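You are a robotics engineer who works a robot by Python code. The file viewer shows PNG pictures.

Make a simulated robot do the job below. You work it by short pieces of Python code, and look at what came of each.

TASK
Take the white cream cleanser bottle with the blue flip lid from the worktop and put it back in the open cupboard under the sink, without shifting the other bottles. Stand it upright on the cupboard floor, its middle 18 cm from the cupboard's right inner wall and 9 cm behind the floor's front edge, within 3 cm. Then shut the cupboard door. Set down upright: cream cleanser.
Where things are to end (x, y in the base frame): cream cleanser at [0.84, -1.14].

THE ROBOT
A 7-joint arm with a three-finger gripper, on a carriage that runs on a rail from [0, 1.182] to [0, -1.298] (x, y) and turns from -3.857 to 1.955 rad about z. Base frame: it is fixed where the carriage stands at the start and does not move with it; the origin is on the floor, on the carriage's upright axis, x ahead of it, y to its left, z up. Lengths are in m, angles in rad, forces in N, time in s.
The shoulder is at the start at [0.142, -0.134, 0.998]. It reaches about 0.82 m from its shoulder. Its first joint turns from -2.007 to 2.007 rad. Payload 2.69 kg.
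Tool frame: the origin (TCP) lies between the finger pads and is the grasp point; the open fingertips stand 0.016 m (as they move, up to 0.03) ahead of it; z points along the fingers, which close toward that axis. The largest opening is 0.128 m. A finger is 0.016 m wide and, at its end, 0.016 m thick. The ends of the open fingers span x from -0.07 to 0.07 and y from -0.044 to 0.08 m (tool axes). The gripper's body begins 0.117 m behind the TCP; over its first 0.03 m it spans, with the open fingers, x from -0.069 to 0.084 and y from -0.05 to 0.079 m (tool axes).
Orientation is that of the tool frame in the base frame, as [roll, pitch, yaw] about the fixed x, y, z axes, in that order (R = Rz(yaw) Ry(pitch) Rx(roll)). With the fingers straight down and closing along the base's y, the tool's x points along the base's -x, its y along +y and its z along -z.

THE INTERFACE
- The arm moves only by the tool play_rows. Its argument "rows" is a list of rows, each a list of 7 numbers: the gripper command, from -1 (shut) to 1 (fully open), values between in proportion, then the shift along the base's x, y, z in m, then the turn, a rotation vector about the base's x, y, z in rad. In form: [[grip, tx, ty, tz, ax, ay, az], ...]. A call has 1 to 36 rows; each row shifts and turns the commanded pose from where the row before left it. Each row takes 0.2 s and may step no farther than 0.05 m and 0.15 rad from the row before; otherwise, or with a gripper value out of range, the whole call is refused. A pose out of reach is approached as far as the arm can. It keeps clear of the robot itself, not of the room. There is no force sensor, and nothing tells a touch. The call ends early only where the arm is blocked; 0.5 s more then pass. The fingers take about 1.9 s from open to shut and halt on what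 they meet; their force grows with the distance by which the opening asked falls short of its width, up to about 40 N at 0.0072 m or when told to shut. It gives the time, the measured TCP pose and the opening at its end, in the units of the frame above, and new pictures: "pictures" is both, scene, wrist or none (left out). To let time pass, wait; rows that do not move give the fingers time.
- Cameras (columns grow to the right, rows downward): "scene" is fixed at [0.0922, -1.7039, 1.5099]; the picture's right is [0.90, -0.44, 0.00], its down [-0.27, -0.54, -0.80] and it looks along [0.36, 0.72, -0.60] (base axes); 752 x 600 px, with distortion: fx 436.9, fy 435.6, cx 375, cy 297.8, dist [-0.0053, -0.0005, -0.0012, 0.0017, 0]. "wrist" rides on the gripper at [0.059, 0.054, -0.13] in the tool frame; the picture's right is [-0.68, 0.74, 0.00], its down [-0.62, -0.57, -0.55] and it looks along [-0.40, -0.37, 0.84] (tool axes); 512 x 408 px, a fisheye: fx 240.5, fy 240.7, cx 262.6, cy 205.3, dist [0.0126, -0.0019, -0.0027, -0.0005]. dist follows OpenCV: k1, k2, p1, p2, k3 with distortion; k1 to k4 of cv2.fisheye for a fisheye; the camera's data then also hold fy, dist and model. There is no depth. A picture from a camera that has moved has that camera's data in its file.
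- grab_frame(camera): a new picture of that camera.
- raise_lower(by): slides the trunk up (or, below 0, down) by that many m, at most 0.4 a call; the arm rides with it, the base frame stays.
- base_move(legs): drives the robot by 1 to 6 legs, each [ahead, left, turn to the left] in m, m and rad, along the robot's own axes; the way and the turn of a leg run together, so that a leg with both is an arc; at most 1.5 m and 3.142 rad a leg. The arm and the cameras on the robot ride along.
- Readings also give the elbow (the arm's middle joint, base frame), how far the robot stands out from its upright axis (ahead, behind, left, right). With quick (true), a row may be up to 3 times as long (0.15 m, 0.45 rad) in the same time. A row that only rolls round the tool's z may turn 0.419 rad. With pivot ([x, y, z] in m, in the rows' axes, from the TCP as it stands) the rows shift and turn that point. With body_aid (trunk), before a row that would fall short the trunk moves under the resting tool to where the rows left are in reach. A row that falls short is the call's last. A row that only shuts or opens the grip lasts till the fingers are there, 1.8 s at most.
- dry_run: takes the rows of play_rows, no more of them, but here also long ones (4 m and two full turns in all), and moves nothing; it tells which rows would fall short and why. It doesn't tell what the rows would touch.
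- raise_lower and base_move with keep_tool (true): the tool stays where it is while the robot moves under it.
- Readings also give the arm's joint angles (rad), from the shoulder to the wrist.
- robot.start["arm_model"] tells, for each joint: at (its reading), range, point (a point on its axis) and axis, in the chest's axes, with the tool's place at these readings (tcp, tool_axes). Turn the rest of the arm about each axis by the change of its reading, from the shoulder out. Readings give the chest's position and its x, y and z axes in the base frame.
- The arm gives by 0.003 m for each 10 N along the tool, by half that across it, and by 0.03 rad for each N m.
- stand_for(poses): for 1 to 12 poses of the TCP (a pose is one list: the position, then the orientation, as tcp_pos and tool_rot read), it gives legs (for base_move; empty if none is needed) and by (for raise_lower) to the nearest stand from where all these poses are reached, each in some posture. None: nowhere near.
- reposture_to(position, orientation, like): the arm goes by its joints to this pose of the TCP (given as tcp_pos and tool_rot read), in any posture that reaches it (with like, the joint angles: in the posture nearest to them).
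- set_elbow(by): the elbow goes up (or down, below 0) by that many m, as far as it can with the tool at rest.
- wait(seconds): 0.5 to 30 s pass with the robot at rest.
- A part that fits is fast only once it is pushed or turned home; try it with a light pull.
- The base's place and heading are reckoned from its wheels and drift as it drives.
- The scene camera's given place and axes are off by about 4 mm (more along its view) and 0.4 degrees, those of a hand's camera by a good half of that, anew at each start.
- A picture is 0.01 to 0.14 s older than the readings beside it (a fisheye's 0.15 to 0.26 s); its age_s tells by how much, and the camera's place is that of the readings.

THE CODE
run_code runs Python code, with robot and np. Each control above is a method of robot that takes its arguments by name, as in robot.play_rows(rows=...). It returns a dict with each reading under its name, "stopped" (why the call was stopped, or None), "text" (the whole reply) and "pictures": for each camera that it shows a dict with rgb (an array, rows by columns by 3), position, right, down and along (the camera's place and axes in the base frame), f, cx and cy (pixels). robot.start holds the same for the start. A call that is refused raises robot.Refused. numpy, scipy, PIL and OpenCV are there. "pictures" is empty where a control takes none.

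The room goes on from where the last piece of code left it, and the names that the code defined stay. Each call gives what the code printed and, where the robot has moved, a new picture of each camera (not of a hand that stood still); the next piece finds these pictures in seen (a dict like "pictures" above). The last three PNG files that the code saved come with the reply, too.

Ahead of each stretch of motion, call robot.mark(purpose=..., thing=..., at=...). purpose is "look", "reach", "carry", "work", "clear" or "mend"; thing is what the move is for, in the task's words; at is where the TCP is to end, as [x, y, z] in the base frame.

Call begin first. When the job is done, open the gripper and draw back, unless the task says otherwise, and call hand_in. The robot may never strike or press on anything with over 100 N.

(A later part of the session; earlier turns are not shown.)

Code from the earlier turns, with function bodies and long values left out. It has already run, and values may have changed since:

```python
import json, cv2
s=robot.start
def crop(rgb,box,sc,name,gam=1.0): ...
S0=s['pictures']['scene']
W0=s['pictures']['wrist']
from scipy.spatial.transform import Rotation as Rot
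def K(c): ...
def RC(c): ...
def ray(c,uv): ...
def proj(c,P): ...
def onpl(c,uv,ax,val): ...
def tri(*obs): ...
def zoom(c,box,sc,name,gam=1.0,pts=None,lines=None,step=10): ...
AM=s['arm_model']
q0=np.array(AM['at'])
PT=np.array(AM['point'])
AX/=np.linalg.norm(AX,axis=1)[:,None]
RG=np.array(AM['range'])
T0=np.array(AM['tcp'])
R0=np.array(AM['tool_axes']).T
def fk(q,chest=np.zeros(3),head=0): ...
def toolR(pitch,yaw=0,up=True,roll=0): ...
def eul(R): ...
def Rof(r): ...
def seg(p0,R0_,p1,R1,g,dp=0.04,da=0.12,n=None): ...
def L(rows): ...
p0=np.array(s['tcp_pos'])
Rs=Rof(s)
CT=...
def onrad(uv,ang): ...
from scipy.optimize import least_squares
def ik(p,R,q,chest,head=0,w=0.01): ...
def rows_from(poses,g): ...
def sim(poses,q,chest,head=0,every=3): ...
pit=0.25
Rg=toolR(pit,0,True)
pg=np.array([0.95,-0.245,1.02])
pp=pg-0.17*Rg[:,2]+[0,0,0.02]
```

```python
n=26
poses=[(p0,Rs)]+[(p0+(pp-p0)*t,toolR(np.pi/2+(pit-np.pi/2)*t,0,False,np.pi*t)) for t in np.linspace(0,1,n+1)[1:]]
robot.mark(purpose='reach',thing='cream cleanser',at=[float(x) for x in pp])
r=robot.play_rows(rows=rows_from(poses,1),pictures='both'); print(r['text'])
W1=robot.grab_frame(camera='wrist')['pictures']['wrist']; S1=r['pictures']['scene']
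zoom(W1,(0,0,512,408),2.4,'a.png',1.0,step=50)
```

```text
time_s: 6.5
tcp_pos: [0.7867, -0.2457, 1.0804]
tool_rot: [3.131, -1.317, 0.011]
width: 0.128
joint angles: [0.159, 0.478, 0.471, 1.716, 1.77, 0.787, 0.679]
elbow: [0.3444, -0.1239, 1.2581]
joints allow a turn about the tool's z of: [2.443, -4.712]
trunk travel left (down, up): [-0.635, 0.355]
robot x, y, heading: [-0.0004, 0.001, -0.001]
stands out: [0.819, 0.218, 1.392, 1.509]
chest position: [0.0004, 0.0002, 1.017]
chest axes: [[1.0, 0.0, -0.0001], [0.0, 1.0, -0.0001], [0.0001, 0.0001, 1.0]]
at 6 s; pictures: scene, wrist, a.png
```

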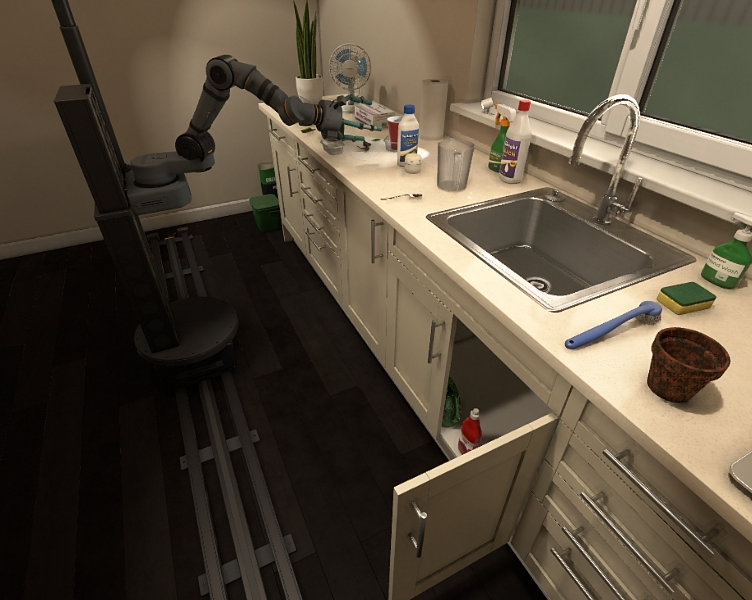

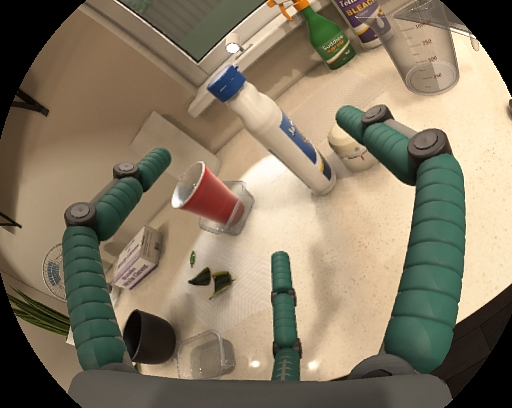

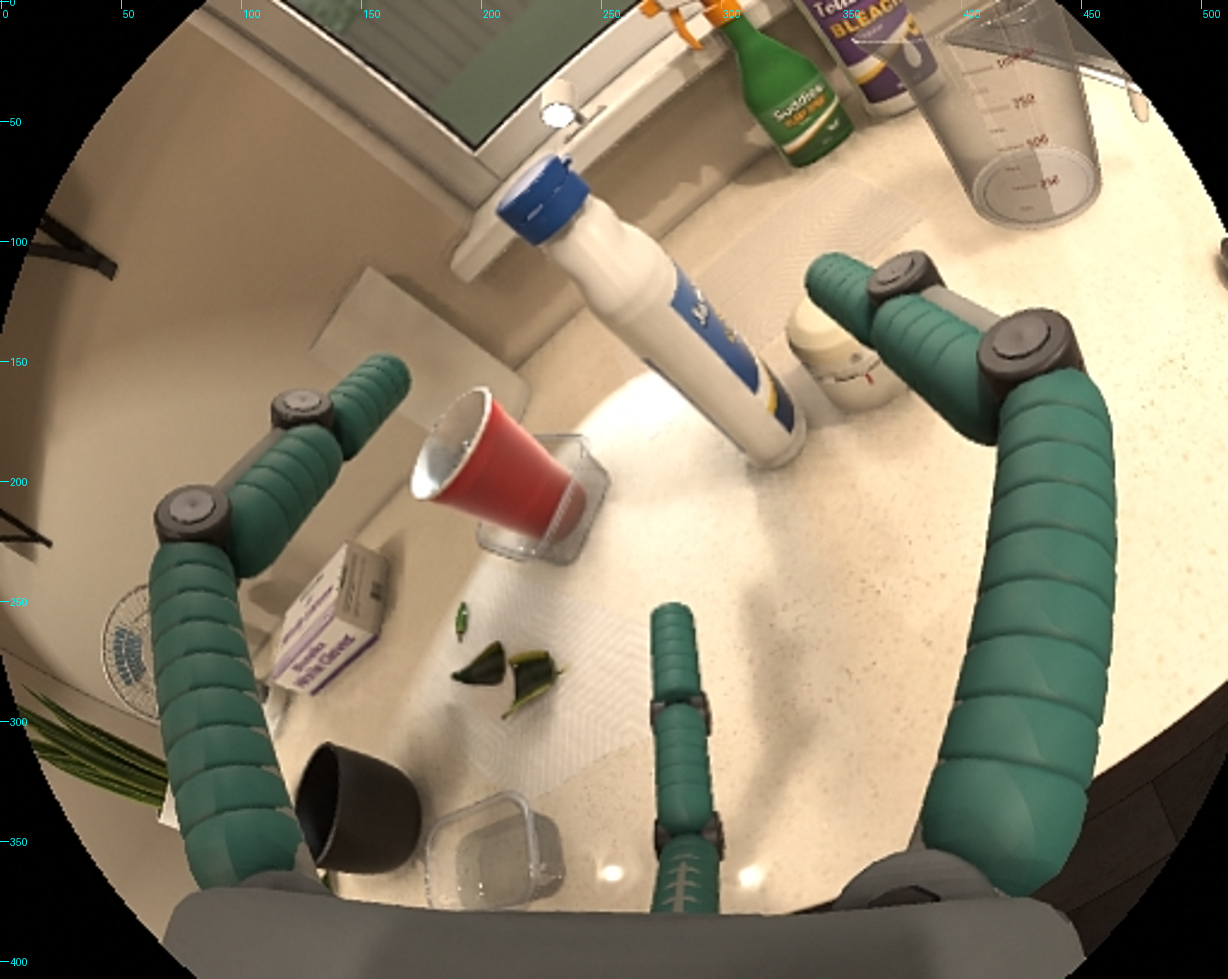

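```python
def rect(c,yaw,pitch,f,w,h,cx=None,cy=None):
    al=np.array([np.cos(pitch)*np.cos(yaw),np.cos(pitch)*np.sin(yaw),-np.sin(pitch)]); ri=np.array([np.sin(yaw),-np.cos(yaw),0]); dn=np.cross(al,ri)
    cx=w/2 if cx is None else cx; cy=h/2 if cy is None else cy
    u,v=np.meshgrid(np.arange(w),np.arange(h))
    D=al+((u-cx)/f)[...,None]*ri+((v-cy)/f)[...,None]*dn
    m=proj(c,D.reshape(-1,3)+c['position']).reshape(h,w,2).astype(np.float32)
    im=cv2.remap(np.ascontiguousarray(c['rgb']),m[...,0],m[...,1],cv2.INTER_CUBIC)
    return dict(position=np.array(c['position']),right=ri,down=dn,along=al,f=f,fy=f,cx=cx,cy=cy,dist=np.zeros(5),model='radial',rgb=im)
print(W1['position'])
V1=rect(W1,0.1,0,900,800,1000,400,60)
zoom(V1,(0,0,800,1000),1,'a.png',1.2,step=50)
VS=rect(S1,np.radians(59.4),0,5000,700,1100,350,-1050)
zoom(VS,(0,0,700,1100),1,'b.png',1.0,step=50)
```

```text
[ 0.6731 -0.3003  1.1705]
at 6 s; pictures: a.png, b.png
```

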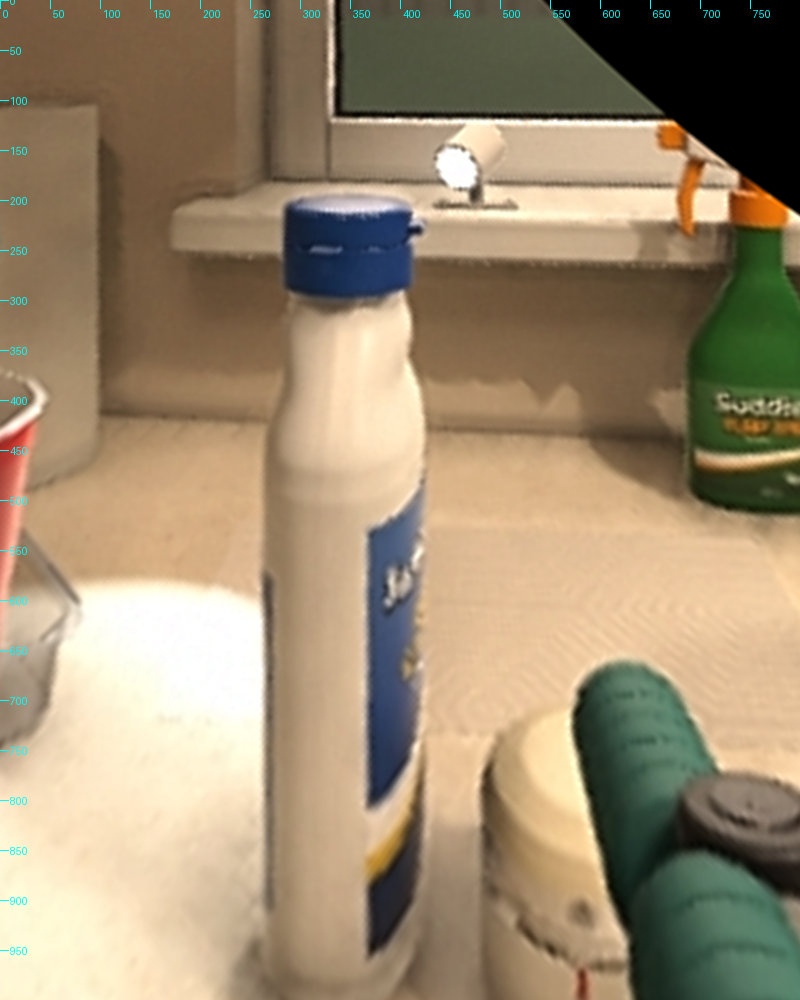

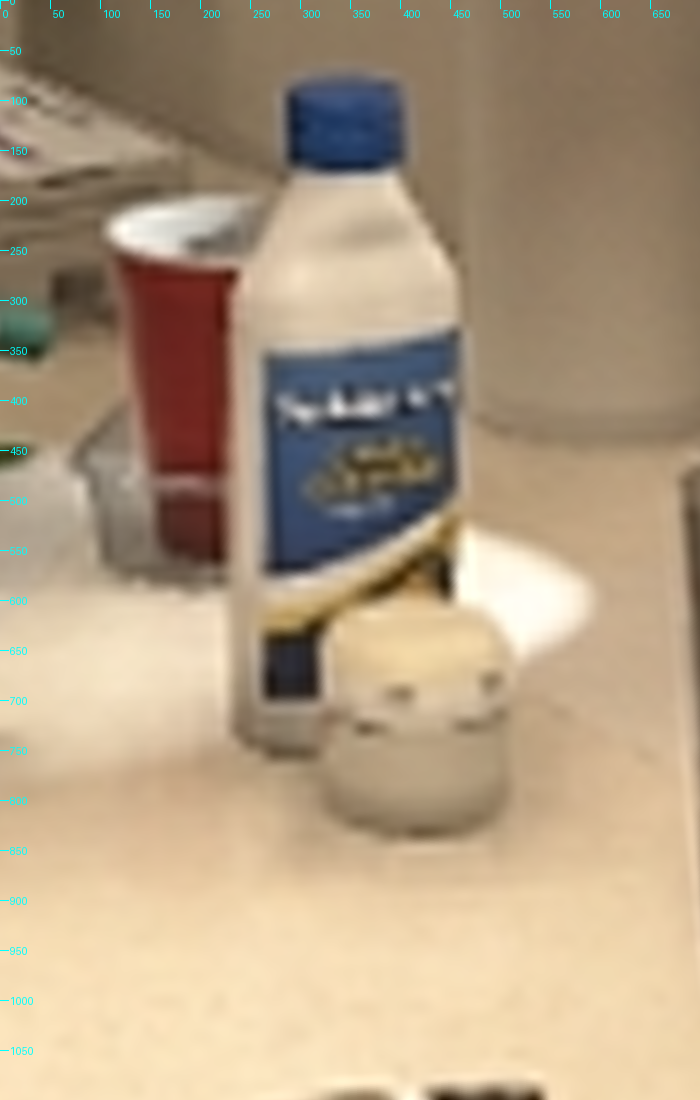

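```python
print('cap top',tri((V1,(348.5,204)),(VS,(345,88))))
print('jug base',tri((S0,(451.3,185.5)),(W0,(333,324.5)),(W1,(432,77.5))),tri((W0,(333,324.5)),(W1,(432,77.5))))
print('lamp',tri((W1,(232.5,47)),(S0,(340+714/5-.5,60+228/5-.5))))
zoom(W1,(280,130,380,210),11,'a.png',1.5)
V2=rect(W1,0.1,0,700,600,900,300,60)
zoom(V2,(150,350,450,900),2,'b.png',1.5,step=50)
```

```text
cap top (array([ 0.9459, -0.257 ,  1.1269]), [array([-0.3, -1.9]), array([-0. ,  1.7])])
jug base (array([ 0.976 , -0.5167,  0.9108]), [array([-0.5,  0.9]), array([0.5, 0.9]), array([0.1, 0. ])]) (array([ 0.9868, -0.5236,  0.9012]), [array([-0.1,  0.2]), array([-0.2,  0.4])])
lamp (array([ 1.2583, -0.2802,  1.1011]), [array([0.1, 0.1]), array([ 0. , -0.1])])
at 6 s; pictures: a.png, b.png
```

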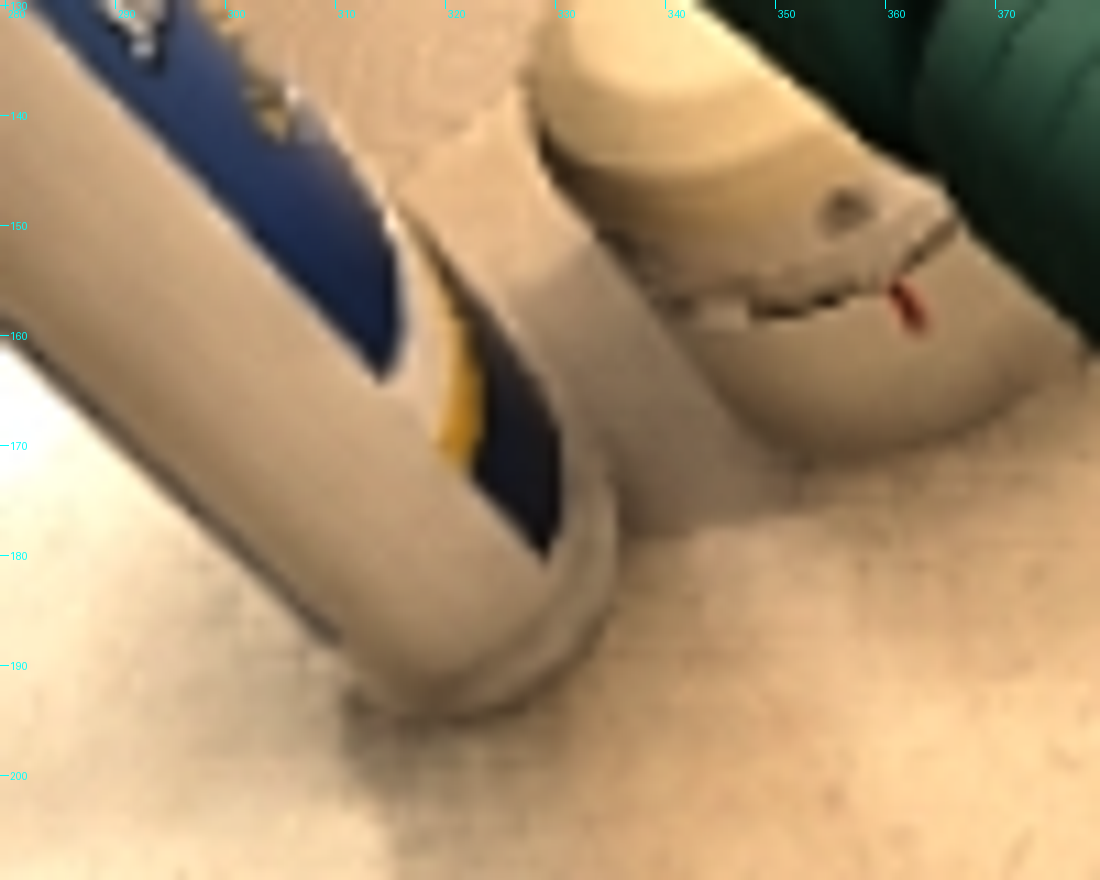

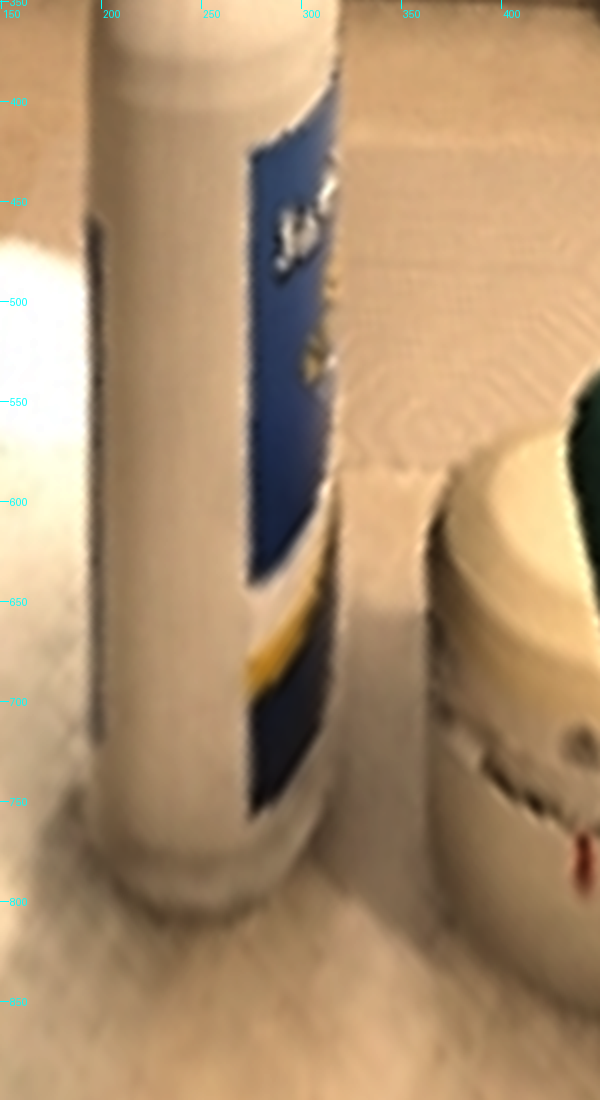

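```python
print('label near top',tri((V1,(368,532)),(VS,(264,353))))
print('label near bottom',tri((V1,(369,957)),(VS,(264,700))))
print('label far top',tri((V1,(423,480)),(VS,(459,329))))
def sup(a,b,h,n,e):
    t=np.linspace(0,2*np.pi,400); x=a*np.sign(np.cos(t))*abs(np.cos(t))**(2/e); y=b*np.sign(np.sin(t))*abs(np.sin(t))**(2/e)
    return np.c_[x*np.cos(h)-y*np.sin(h),x*np.sin(h)+y*np.cos(h)]
Pn=tri((V1,(368,532)),(VS,(264,353)))[0]
for h in(-8,-4,0,4,8):
  for e in(2,2.5):
    def f(x):
        C=np.c_[sup(x[2],x[3],np.radians(h),0,e)+x[:2],np.full(400,1.0)]
        a=proj(V1,C)[:,0];b=proj(VS,C)[:,0]
        return [a.min()-263,a.max()-425,b.min()-230,b.max()-463]
    x=least_squares(f,[0.946,-0.257,0.04,0.024],x_scale=0.01).x
    C=sup(x[2],x[3],np.radians(h),0,e)+x[:2]
    print(h,e,x,'label corner off',np.min(np.linalg.norm(C-Pn[:2],axis=1)).round(4), 'near end',C[np.argmin(C[:,0])])
for z in (0.9,0.905,0.91): print(onpl(V2,(243,808),2,z))
print('shoulder',onpl(V1,(320,495),0,0.905))
```

```text
label near top (array([ 0.9081, -0.2683,  1.0464]), [array([ 0. , -0.9]), array([-0.3,  0.6])])
label near bottom (array([ 0.9088, -0.2682,  0.9325]), [array([-0.6,  4. ]), array([ 1.6, -1.8])])
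label far top (array([ 0.9746, -0.2778,  1.039 ]), [array([ -0. , -28.5]), array([-8.8, 25.2])])
-8 2 [ 0.9469 -0.2569  0.0414  0.0224] label corner off 0.0048 near end [ 0.9058 -0.2527]
-8 2.5 [ 0.9465 -0.2574  0.0406  0.0208] label corner off 0.0034 near end [ 0.9061 -0.2555]
-4 2 [ 0.9471 -0.2566  0.0422  0.0233] label corner off 0.003 near end [ 0.9049 -0.2546]
-4 2.5 [ 0.9467 -0.2572  0.0411  0.0221] label corner off 0.0015 near end [ 0.9056 -0.257 ]
0 2 [ 0.9473 -0.2563  0.0432  0.0239] label corner off 0.0012 near end [ 0.9041 -0.2561]
0 2.5 [ 0.9469 -0.2569  0.0417  0.0232] label corner off 0.0001 near end [ 0.9052 -0.2564]
4 2 [ 0.9476 -0.256   0.0445  0.0244] label corner off 0.0007 near end [ 0.9031 -0.2582]
4 2.5 [ 0.9472 -0.2565  0.0425  0.0239] label corner off 0.0011 near end [ 0.9047 -0.2566]
8 2 [ 0.9479 -0.2556  0.0461  0.0246] label corner off 0.0027 near end [ 0.9021 -0.2603]
8 2.5 [ 0.9477 -0.2558  0.0437  0.0242] label corner off 0.002 near end [ 0.904  -0.2575]
[ 0.9229 -0.2545  0.9   ]
[ 0.9183 -0.2554  0.905 ]
[ 0.9137 -0.2562  0.91  ]
shoulder [ 0.905  -0.256   1.0568]
at 6 s; pictures: none, as the robot has not moved
```

```python
def cur(r): return np.array(r['tcp_pos']),Rof(r)
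pg=np.array([0.944,-0.2462,1.008])
rows=L(seg(pp,Rg,pg,Rg,1,dp=0.03))
d=robot.dry_run(rows=rows); print(d['text'])
if 'every row' in d['text']:
    robot.mark(purpose='reach',thing='cream cleanser',at=[float(x) for x in pg])
    r=robot.play_rows(rows=rows,pictures='both'); print(r['text'])
    W2=robot.grab_frame(camera='wrist')['pictures']['wrist']; S2=r['pictures']['scene']
    zoom(W2,(0,0,512,408),2.4,'a.png',1.0,step=50)
    zoom(S2,(330,80,450,190),8,'b.png',0.9)
```

```text
every row is in reach
time_s: 8.2
tcp_pos: [0.9425, -0.2464, 1.0082]
tool_rot: [3.133, -1.317, 0.011]
width: 0.128
joint angles: [0.333, 0.068, 1.093, 0.796, 1.564, 0.452, 1.232]
elbow: [0.4574, -0.1554, 1.1195]
joints allow a turn about the tool's z of: [1.745, -4.887]
trunk travel left (down, up): [-0.635, 0.355]
robot x, y, heading: [-0.0004, 0.001, -0.001]
stands out: [0.977, 0.218, 1.392, 1.509]
chest position: [0.0003, 0.0003, 1.017]
chest axes: [[1.0, 0.0001, 0.0001], [-0.0001, 1.0, -0.0001], [-0.0001, 0.0001, 1.0]]
at 8 s; pictures: scene, wrist, a.png, b.png
```

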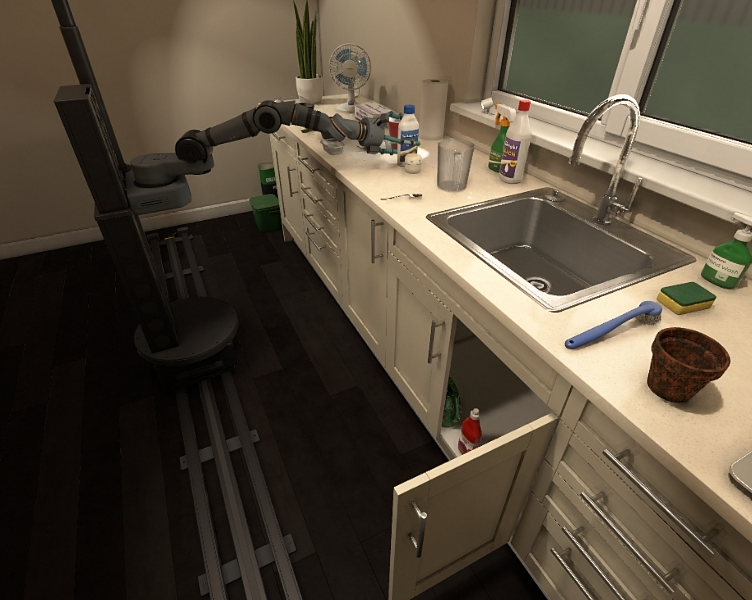

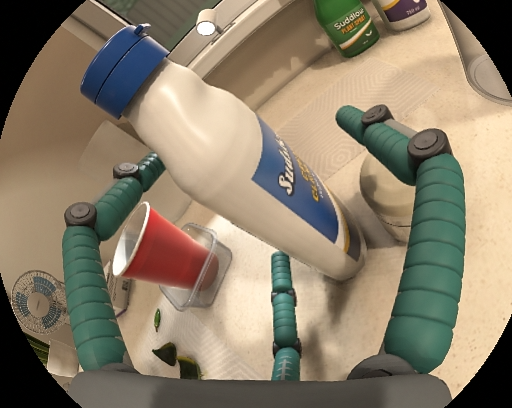

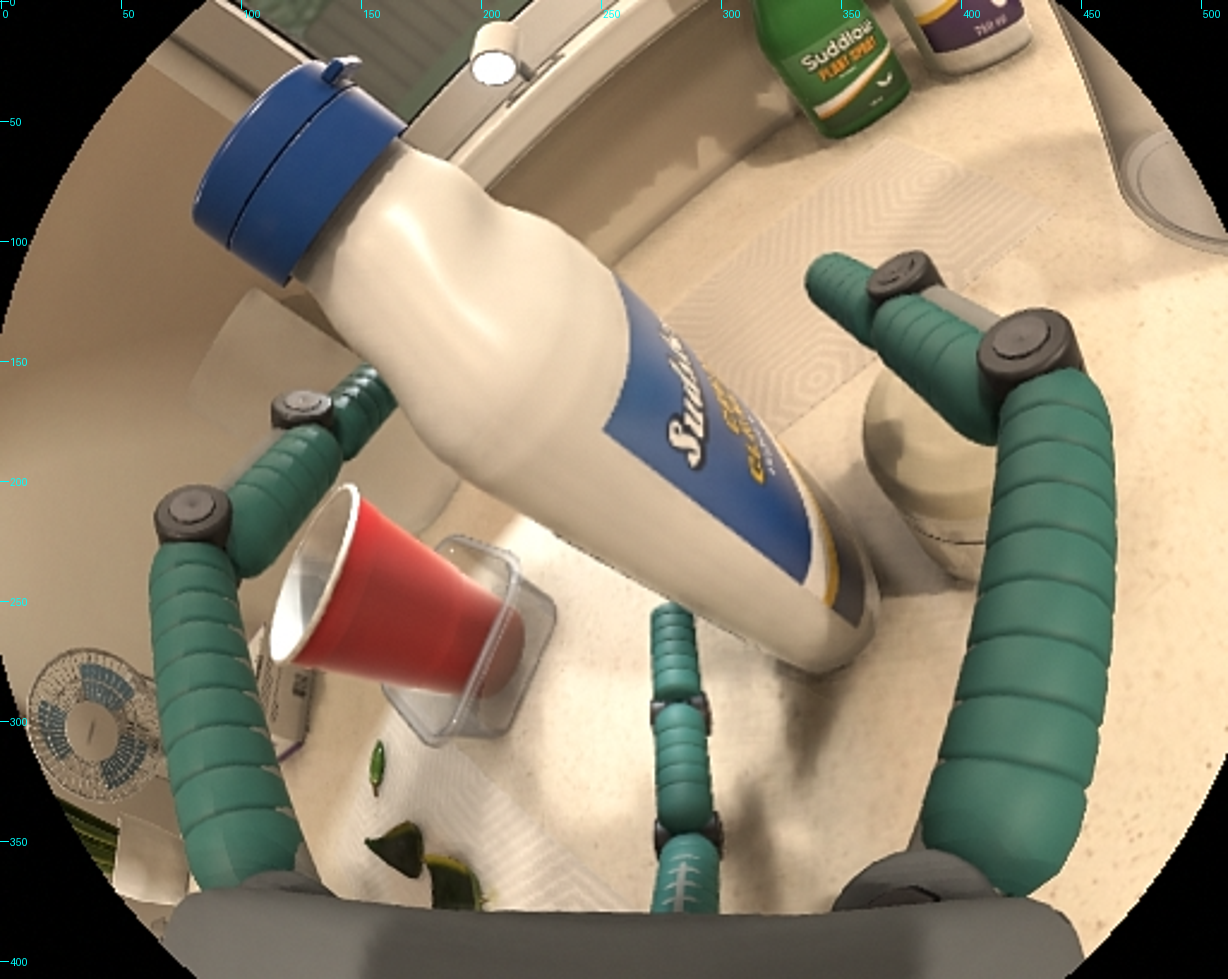

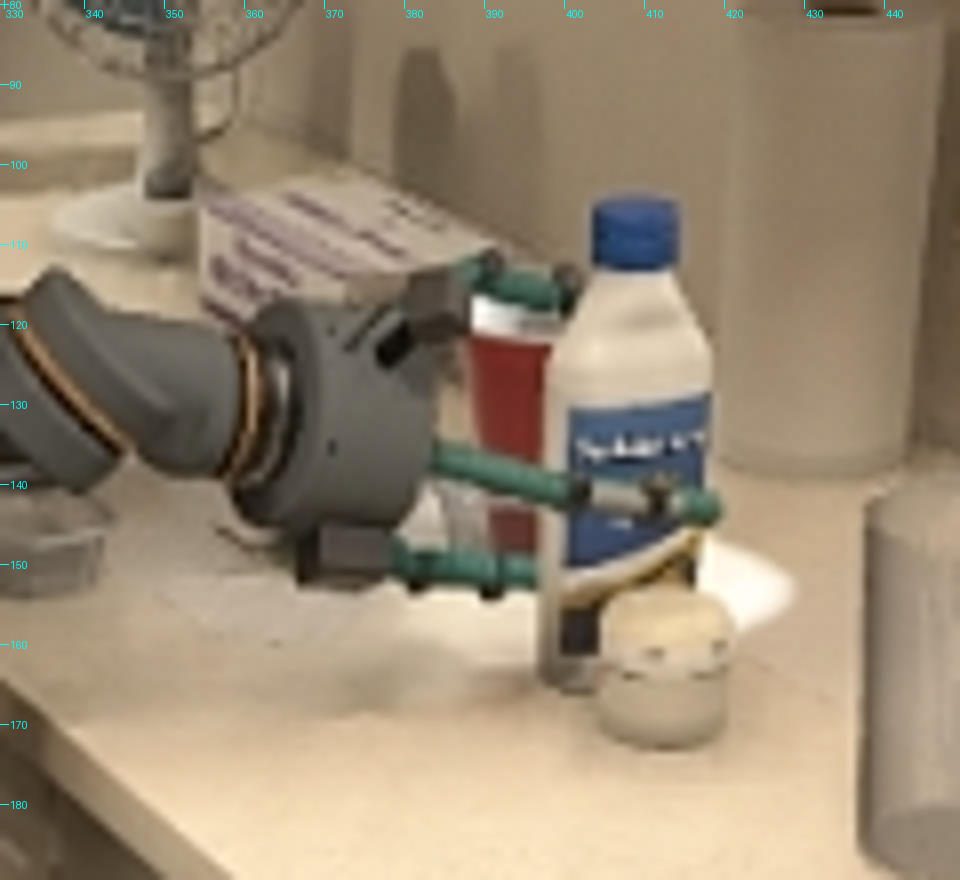

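```python
print('label near top',tri((V1,(368,532)),(W2,(251.5,179.5))),tri((V1,(368,532)),(W2,(251.5,179.5)),(VS,(264,353))))
print('label near bottom',tri((V1,(369,957)),(W2,(356,260.5))))
def ring(c,a,b,z,h=0,e=2.3):
    C=np.c_[sup(a,b,h,0,e)[::10]+c[:2],np.full(40,z)]; return np.r_[C,C[:1]]
bc=np.array([0.947,-0.2567])
zoom(W2,(60,0,400,300),3.4,'a.png',1.0,step=50,lines=[ring(bc,0.042,0.0235,z) for z in(0.905,0.92,1.0,1.046)]+[ring(bc,0.0195,0.0195,z,e=2) for z in(1.1,1.127)])
```

```text
label near top (array([ 0.9063, -0.2681,  1.0485]), [array([-1.5, -5.2]), array([2.9, 1.5])]) (array([ 0.9088, -0.2674,  1.0468]), [array([-2.8, -3.7]), array([3.6, 0.9]), array([ 0.2, -1.4])])
label near bottom (array([ 0.9108, -0.2672,  0.9319]), [array([-3.6, -1.8]), array([ 1.3, -0.4])])
at 8 s; pictures: a.png
```

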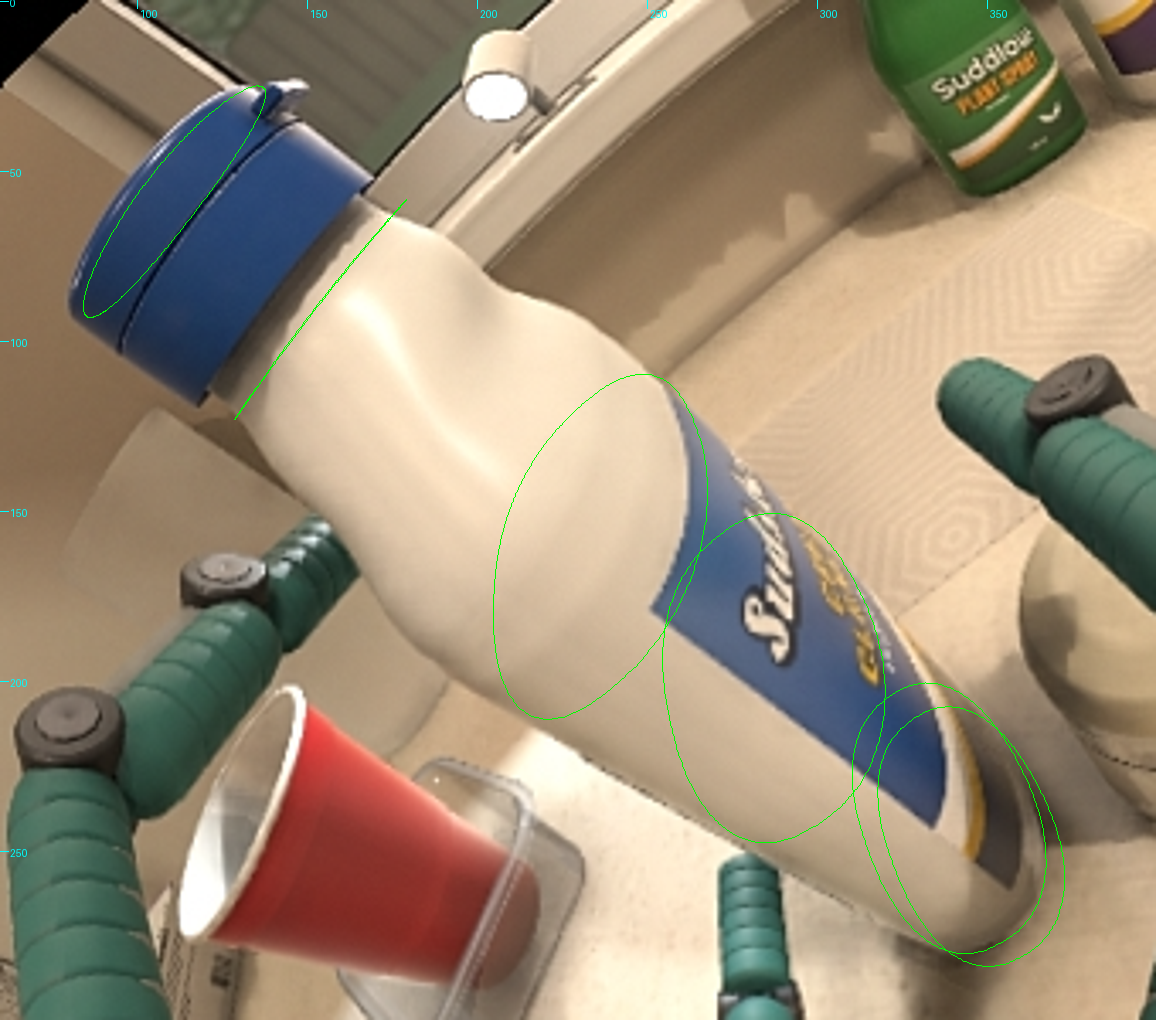

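```python
robot.mark(purpose='reach',thing='cream cleanser',at=[float(x) for x in pg])
r=robot.play_rows(rows=[[-1,0,0,0,0,0,0]],pictures='both'); print(r['text'])
f=robot.grab_frame(camera='wrist'); W3=f['pictures']['wrist']; S3=r['pictures']['scene']; rG=r
zoom(W3,(60,0,400,300),3.4,'a.png',1.0,step=50,lines=[ring(bc,0.042,0.0235,z) for z in(0.905,0.92,1.0,1.046)]+[ring(bc,0.0195,0.0195,z,e=2) for z in(1.1,1.127)])
zoom(S3,(330,80,450,190),8,'b.png',0.9)
```

```text
time_s: 10.5
tcp_pos: [0.9434, -0.2487, 1.0077]
tool_rot: [-3.128, -1.319, -0.011]
width: 0.0647
joint angles: [0.339, 0.063, 1.1, 0.787, 1.559, 0.456, 1.241]
elbow: [0.4589, -0.1556, 1.1206]
joints allow a turn about the tool's z of: [1.745, -4.887]
trunk travel left (down, up): [-0.635, 0.355]
robot x, y, heading: [-0.0004, 0.001, -0.001]
stands out: [0.983, 0.218, 1.392, 1.509]
chest position: [0.0008, 0.0001, 1.017]
chest axes: [[1.0, 0.0, -0.0004], [0.0, 1.0, 0.0], [0.0004, 0.0, 1.0]]
at 11 s; pictures: scene, wrist, a.png, b.png
```

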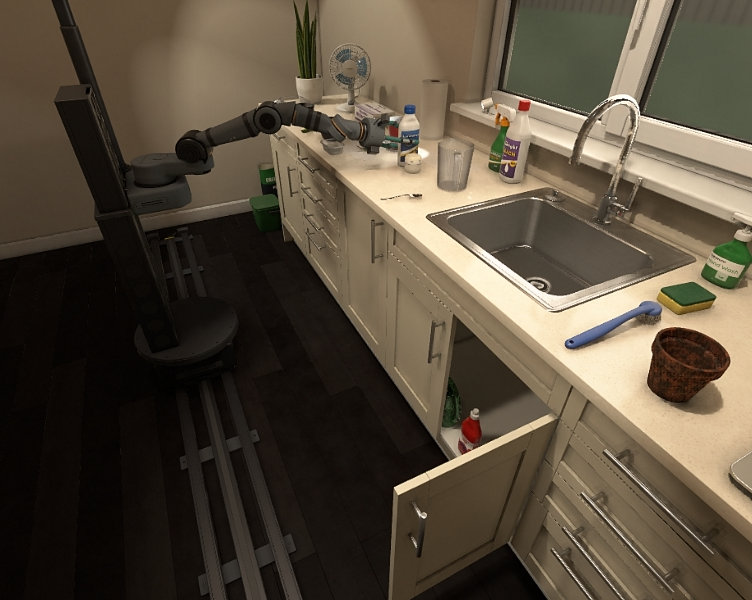

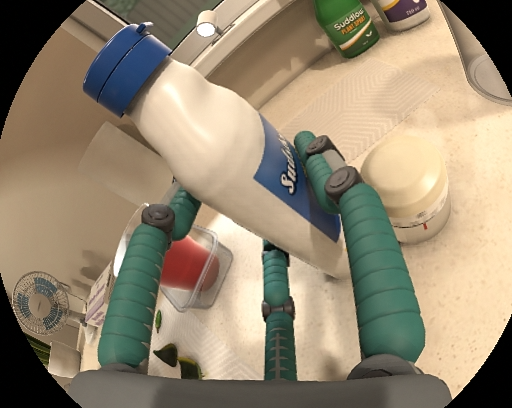

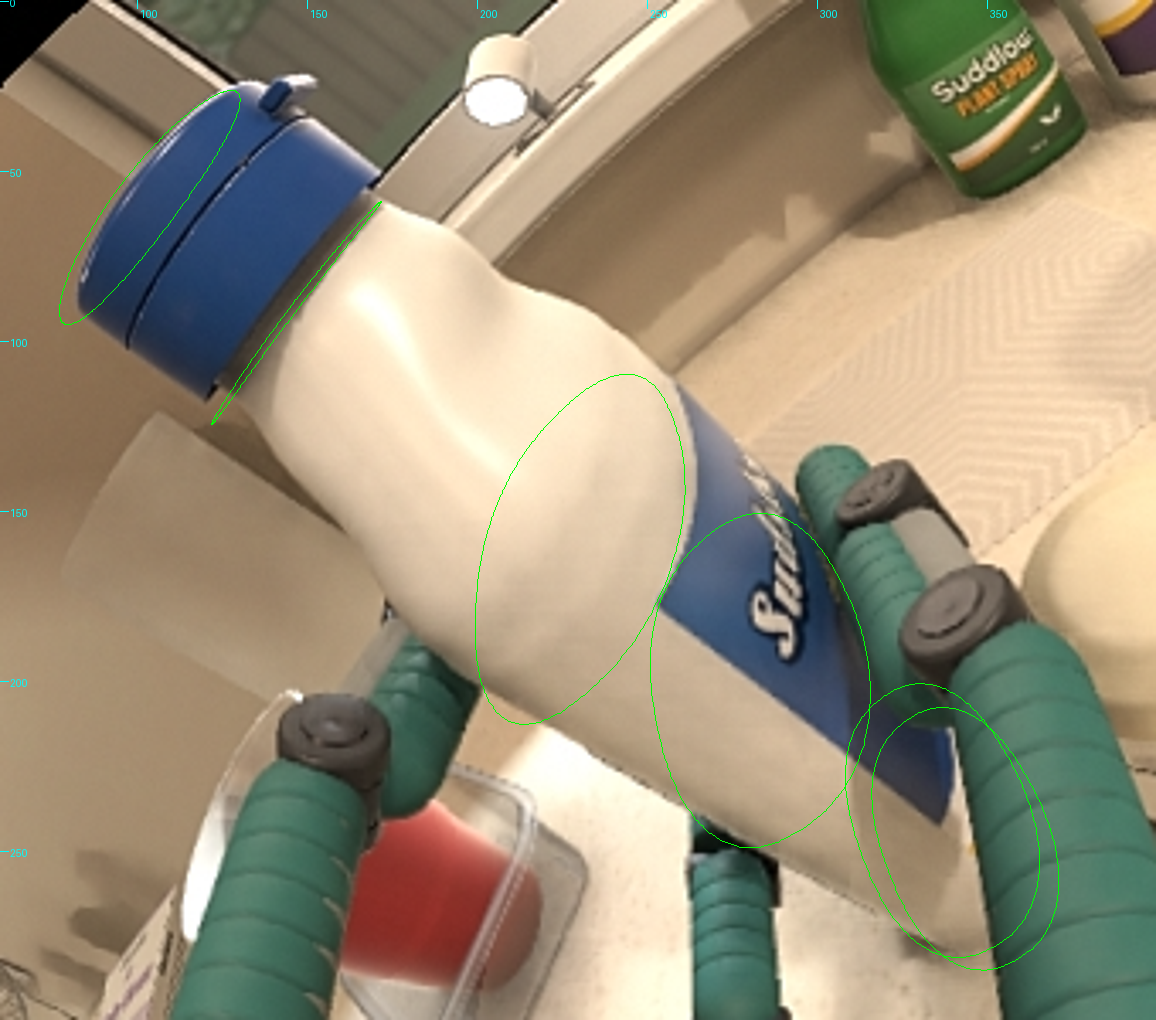

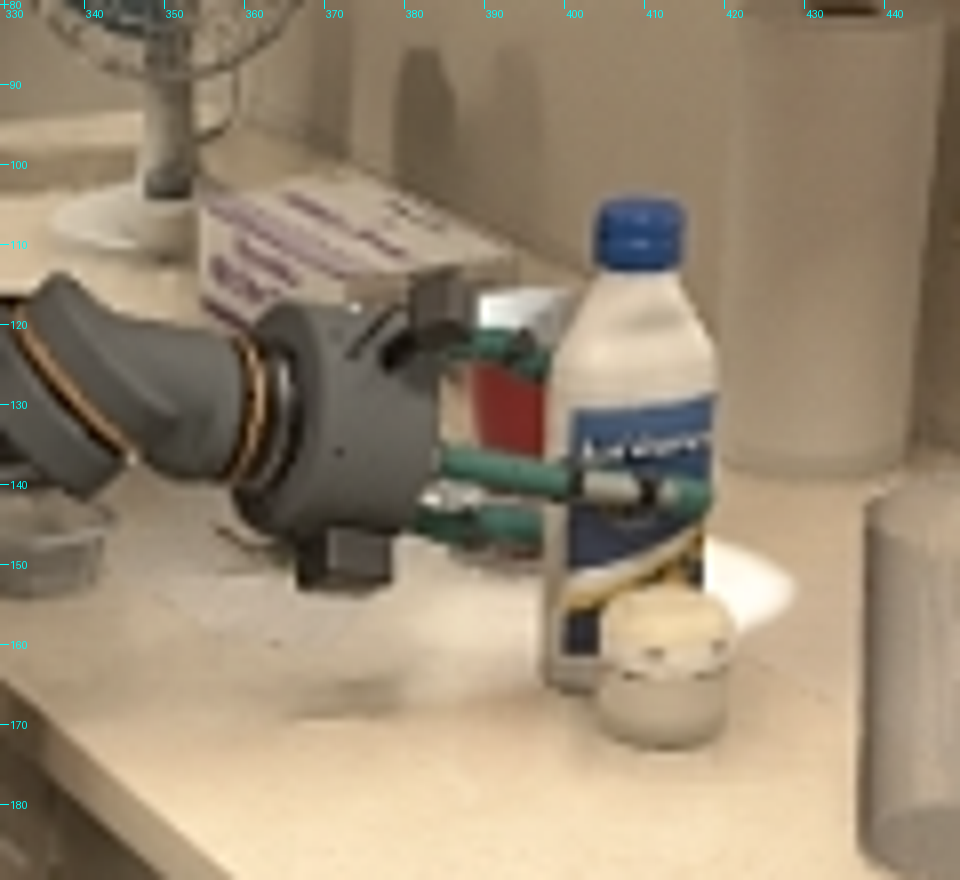

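```python
from scipy.interpolate import CubicSpline, PchipInterpolator
def path(pts,step=0.035):
    pts=np.array(pts,float); t=np.r_[0,np.cumsum(np.linalg.norm(np.diff(pts,axis=0),axis=1))]
    cs=PchipInterpolator(t,pts); n=int(np.ceil(t[-1]/step)); return cs(np.linspace(0,t[-1],n+1))
pc=np.array([0.585,-0.2462,1.05])
P=[pg,pg+[-0.001,0,0.012],pg+[-0.008,0.001,0.028]]+list(path([pg+[-0.03,0.002,0.042],[0.85,-0.245,1.055],pc],0.04))
poses=[(np.array(p),Rg) for p in P]
rows=rows_from(poses,-1)
d=robot.dry_run(rows=rows); print(len(rows),d['text'])
if 'every row' in d['text']:
    robot.mark(purpose='carry',thing='cream cleanser',at=[float(x) for x in pc])
    r=robot.play_rows(rows=rows,pictures='both'); print(r['text'])
    W4=robot.grab_frame(camera='wrist')['pictures']['wrist']; S4=r['pictures']['scene']
    zoom(S4,(200,50,450,200),4,'b.png',0.8,step=20)
```

```text
12 every row is in reach
time_s: 13.4
tcp_pos: [0.5881, -0.2436, 1.0488]
tool_rot: [-3.136, -1.316, 0.0]
width: 0.0647
joint angles: [0.419, 0.592, 0.093, 2.498, 1.578, 1.257, 0.183]
elbow: [0.2323, -0.1158, 1.2971]
joints allow a turn about the tool's z of: [2.793, -3.142]
trunk travel left (down, up): [-0.635, 0.355]
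robot x, y, heading: [-0.0004, 0.001, -0.001]
stands out: [0.628, 0.219, 1.392, 1.509]
chest position: [0.0004, -0.0005, 1.0184]
chest axes: [[1.0, 0.0, -0.0008], [0.0, 1.0, 0.0004], [0.0008, -0.0004, 1.0]]
at 13 s; pictures: scene, wrist, b.png
```

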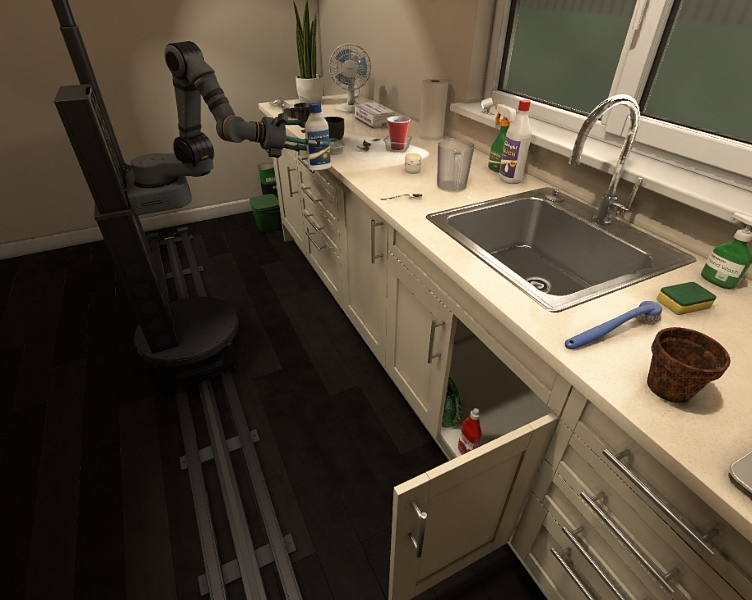

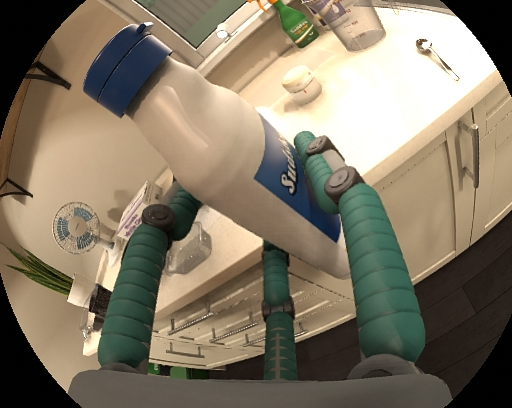

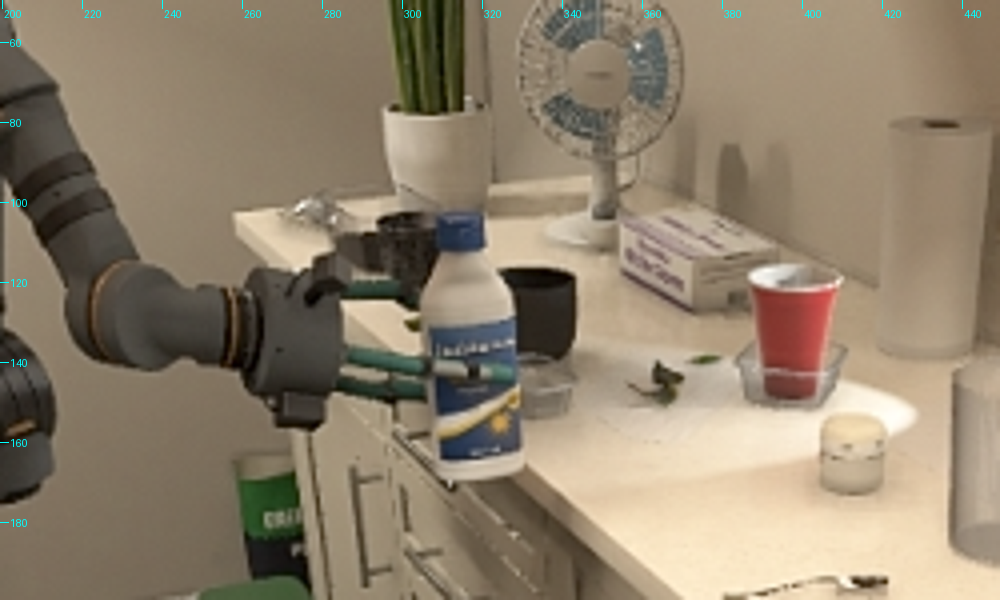

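```python
robot.mark(purpose='carry',thing='cream cleanser',at=[0.588,-1.128,1.049])
r=robot.base_move(legs=[[0,-0.884,0]]); print(r['text'])
W5=robot.grab_frame(camera='wrist')['pictures']['wrist']; S5=robot.grab_frame(camera='scene')['pictures']['scene']; r5=r
zoom(W5,(0,0,512,408),2.4,'a.png',0.9,step=50)
```

```text
time_s: 18.2
tcp_pos: [0.5892, -1.1363, 1.0498]
tool_rot: [-3.13, -1.317, -0.004]
width: 0.0647
joint angles: [0.419, 0.592, 0.093, 2.499, 1.58, 1.258, 0.183]
elbow: [0.2363, -1.0093, 1.3014]
trunk travel left (down, up): [-0.634, 0.356]
robot x, y, heading: [-0.0003, -0.8945, 0.002]
stands out: [0.628, 0.219, 2.287, 0.614]
chest position: [0.0017, -0.8958, 1.0172]
chest axes: [[1.0, 0.0031, -0.0007], [-0.0031, 1.0, 0.0001], [0.0007, -0.0001, 1.0]]
at 18 s; pictures: scene, wrist, a.png
```

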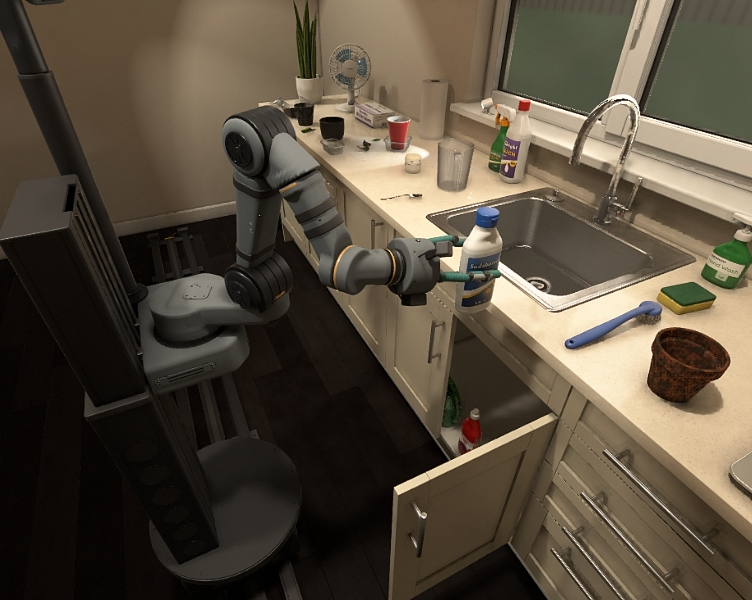

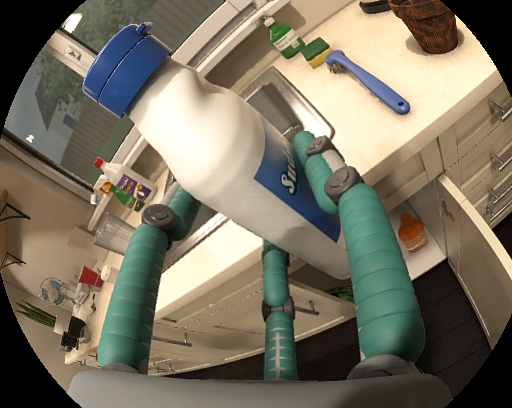

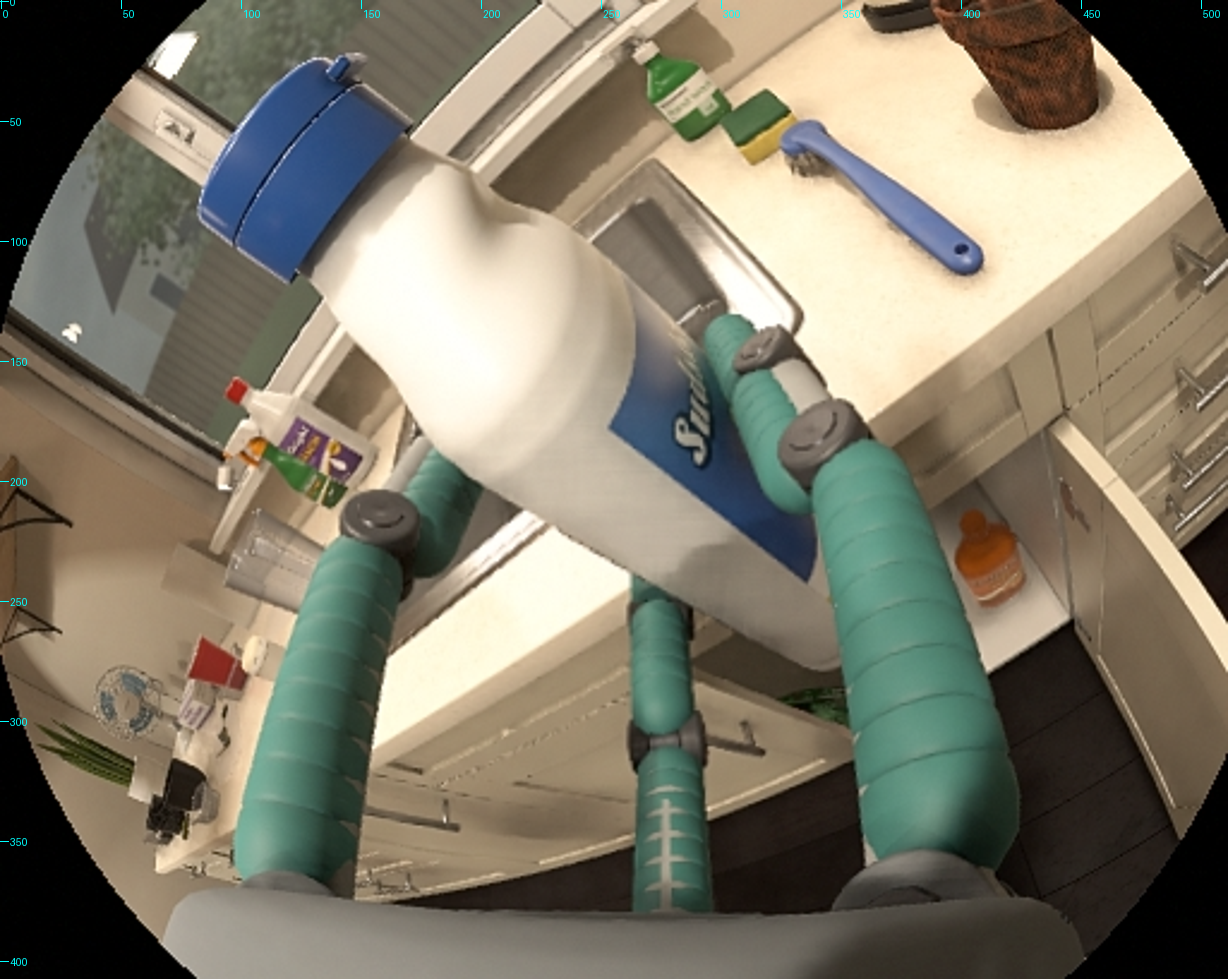

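```python
robot.mark(purpose='carry',thing='cream cleanser',at=[0.589,-1.136,0.45])
r=robot.raise_lower(by=-0.4); print(r['text']); r6=r
W6=robot.grab_frame(camera='wrist')['pictures']['wrist']; S6=robot.grab_frame(camera='scene')['pictures']['scene']
r=robot.raise_lower(by=-0.2); print(r['text']); r7=r
W7=robot.grab_frame(camera='wrist')['pictures']['wrist']; S7=robot.grab_frame(camera='scene')['pictures']['scene']
zoom(W6,(0,0,512,408),2.4,'a.png',0.9,step=50)
zoom(W7,(0,0,512,408),2.4,'b.png',0.9,step=50)
```

```text
time_s: 23.6
tcp_pos: [0.5899, -1.138, 0.6492]
tool_rot: [-3.132, -1.318, -0.003]
width: 0.0647
joint angles: [0.421, 0.59, 0.091, 2.501, 1.578, 1.26, 0.182]
elbow: [0.2363, -1.0122, 0.8982]
trunk travel left (down, up): [-0.234, 0.756]
robot x, y, heading: [-0.0003, -0.8948, 0.002]
stands out: [0.627, 0.218, 2.287, 0.613]
chest position: [0.001, -0.8956, 0.6169]
chest axes: [[1.0, 0.0031, -0.0006], [-0.0031, 1.0, 0.0003], [0.0006, -0.0002, 1.0]]
time_s: 26.6
tcp_pos: [0.5889, -1.1372, 0.4496]
tool_rot: [-3.132, -1.317, -0.004]
width: 0.0647
joint angles: [0.417, 0.599, 0.098, 2.503, 1.576, 1.265, 0.173]
elbow: [0.2387, -1.0126, 0.7039]
trunk travel left (down, up): [-0.034, 0.956]
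robot x, y, heading: [-0.0003, -0.8948, 0.002]
stands out: [0.627, 0.219, 2.287, 0.613]
chest position: [0.0018, -0.8949, 0.4189]
chest axes: [[1.0, 0.0031, -0.0007], [-0.0031, 1.0, 0.0003], [0.0007, -0.0003, 1.0]]
at 27 s; pictures: scene, wrist, a.png, b.png
```

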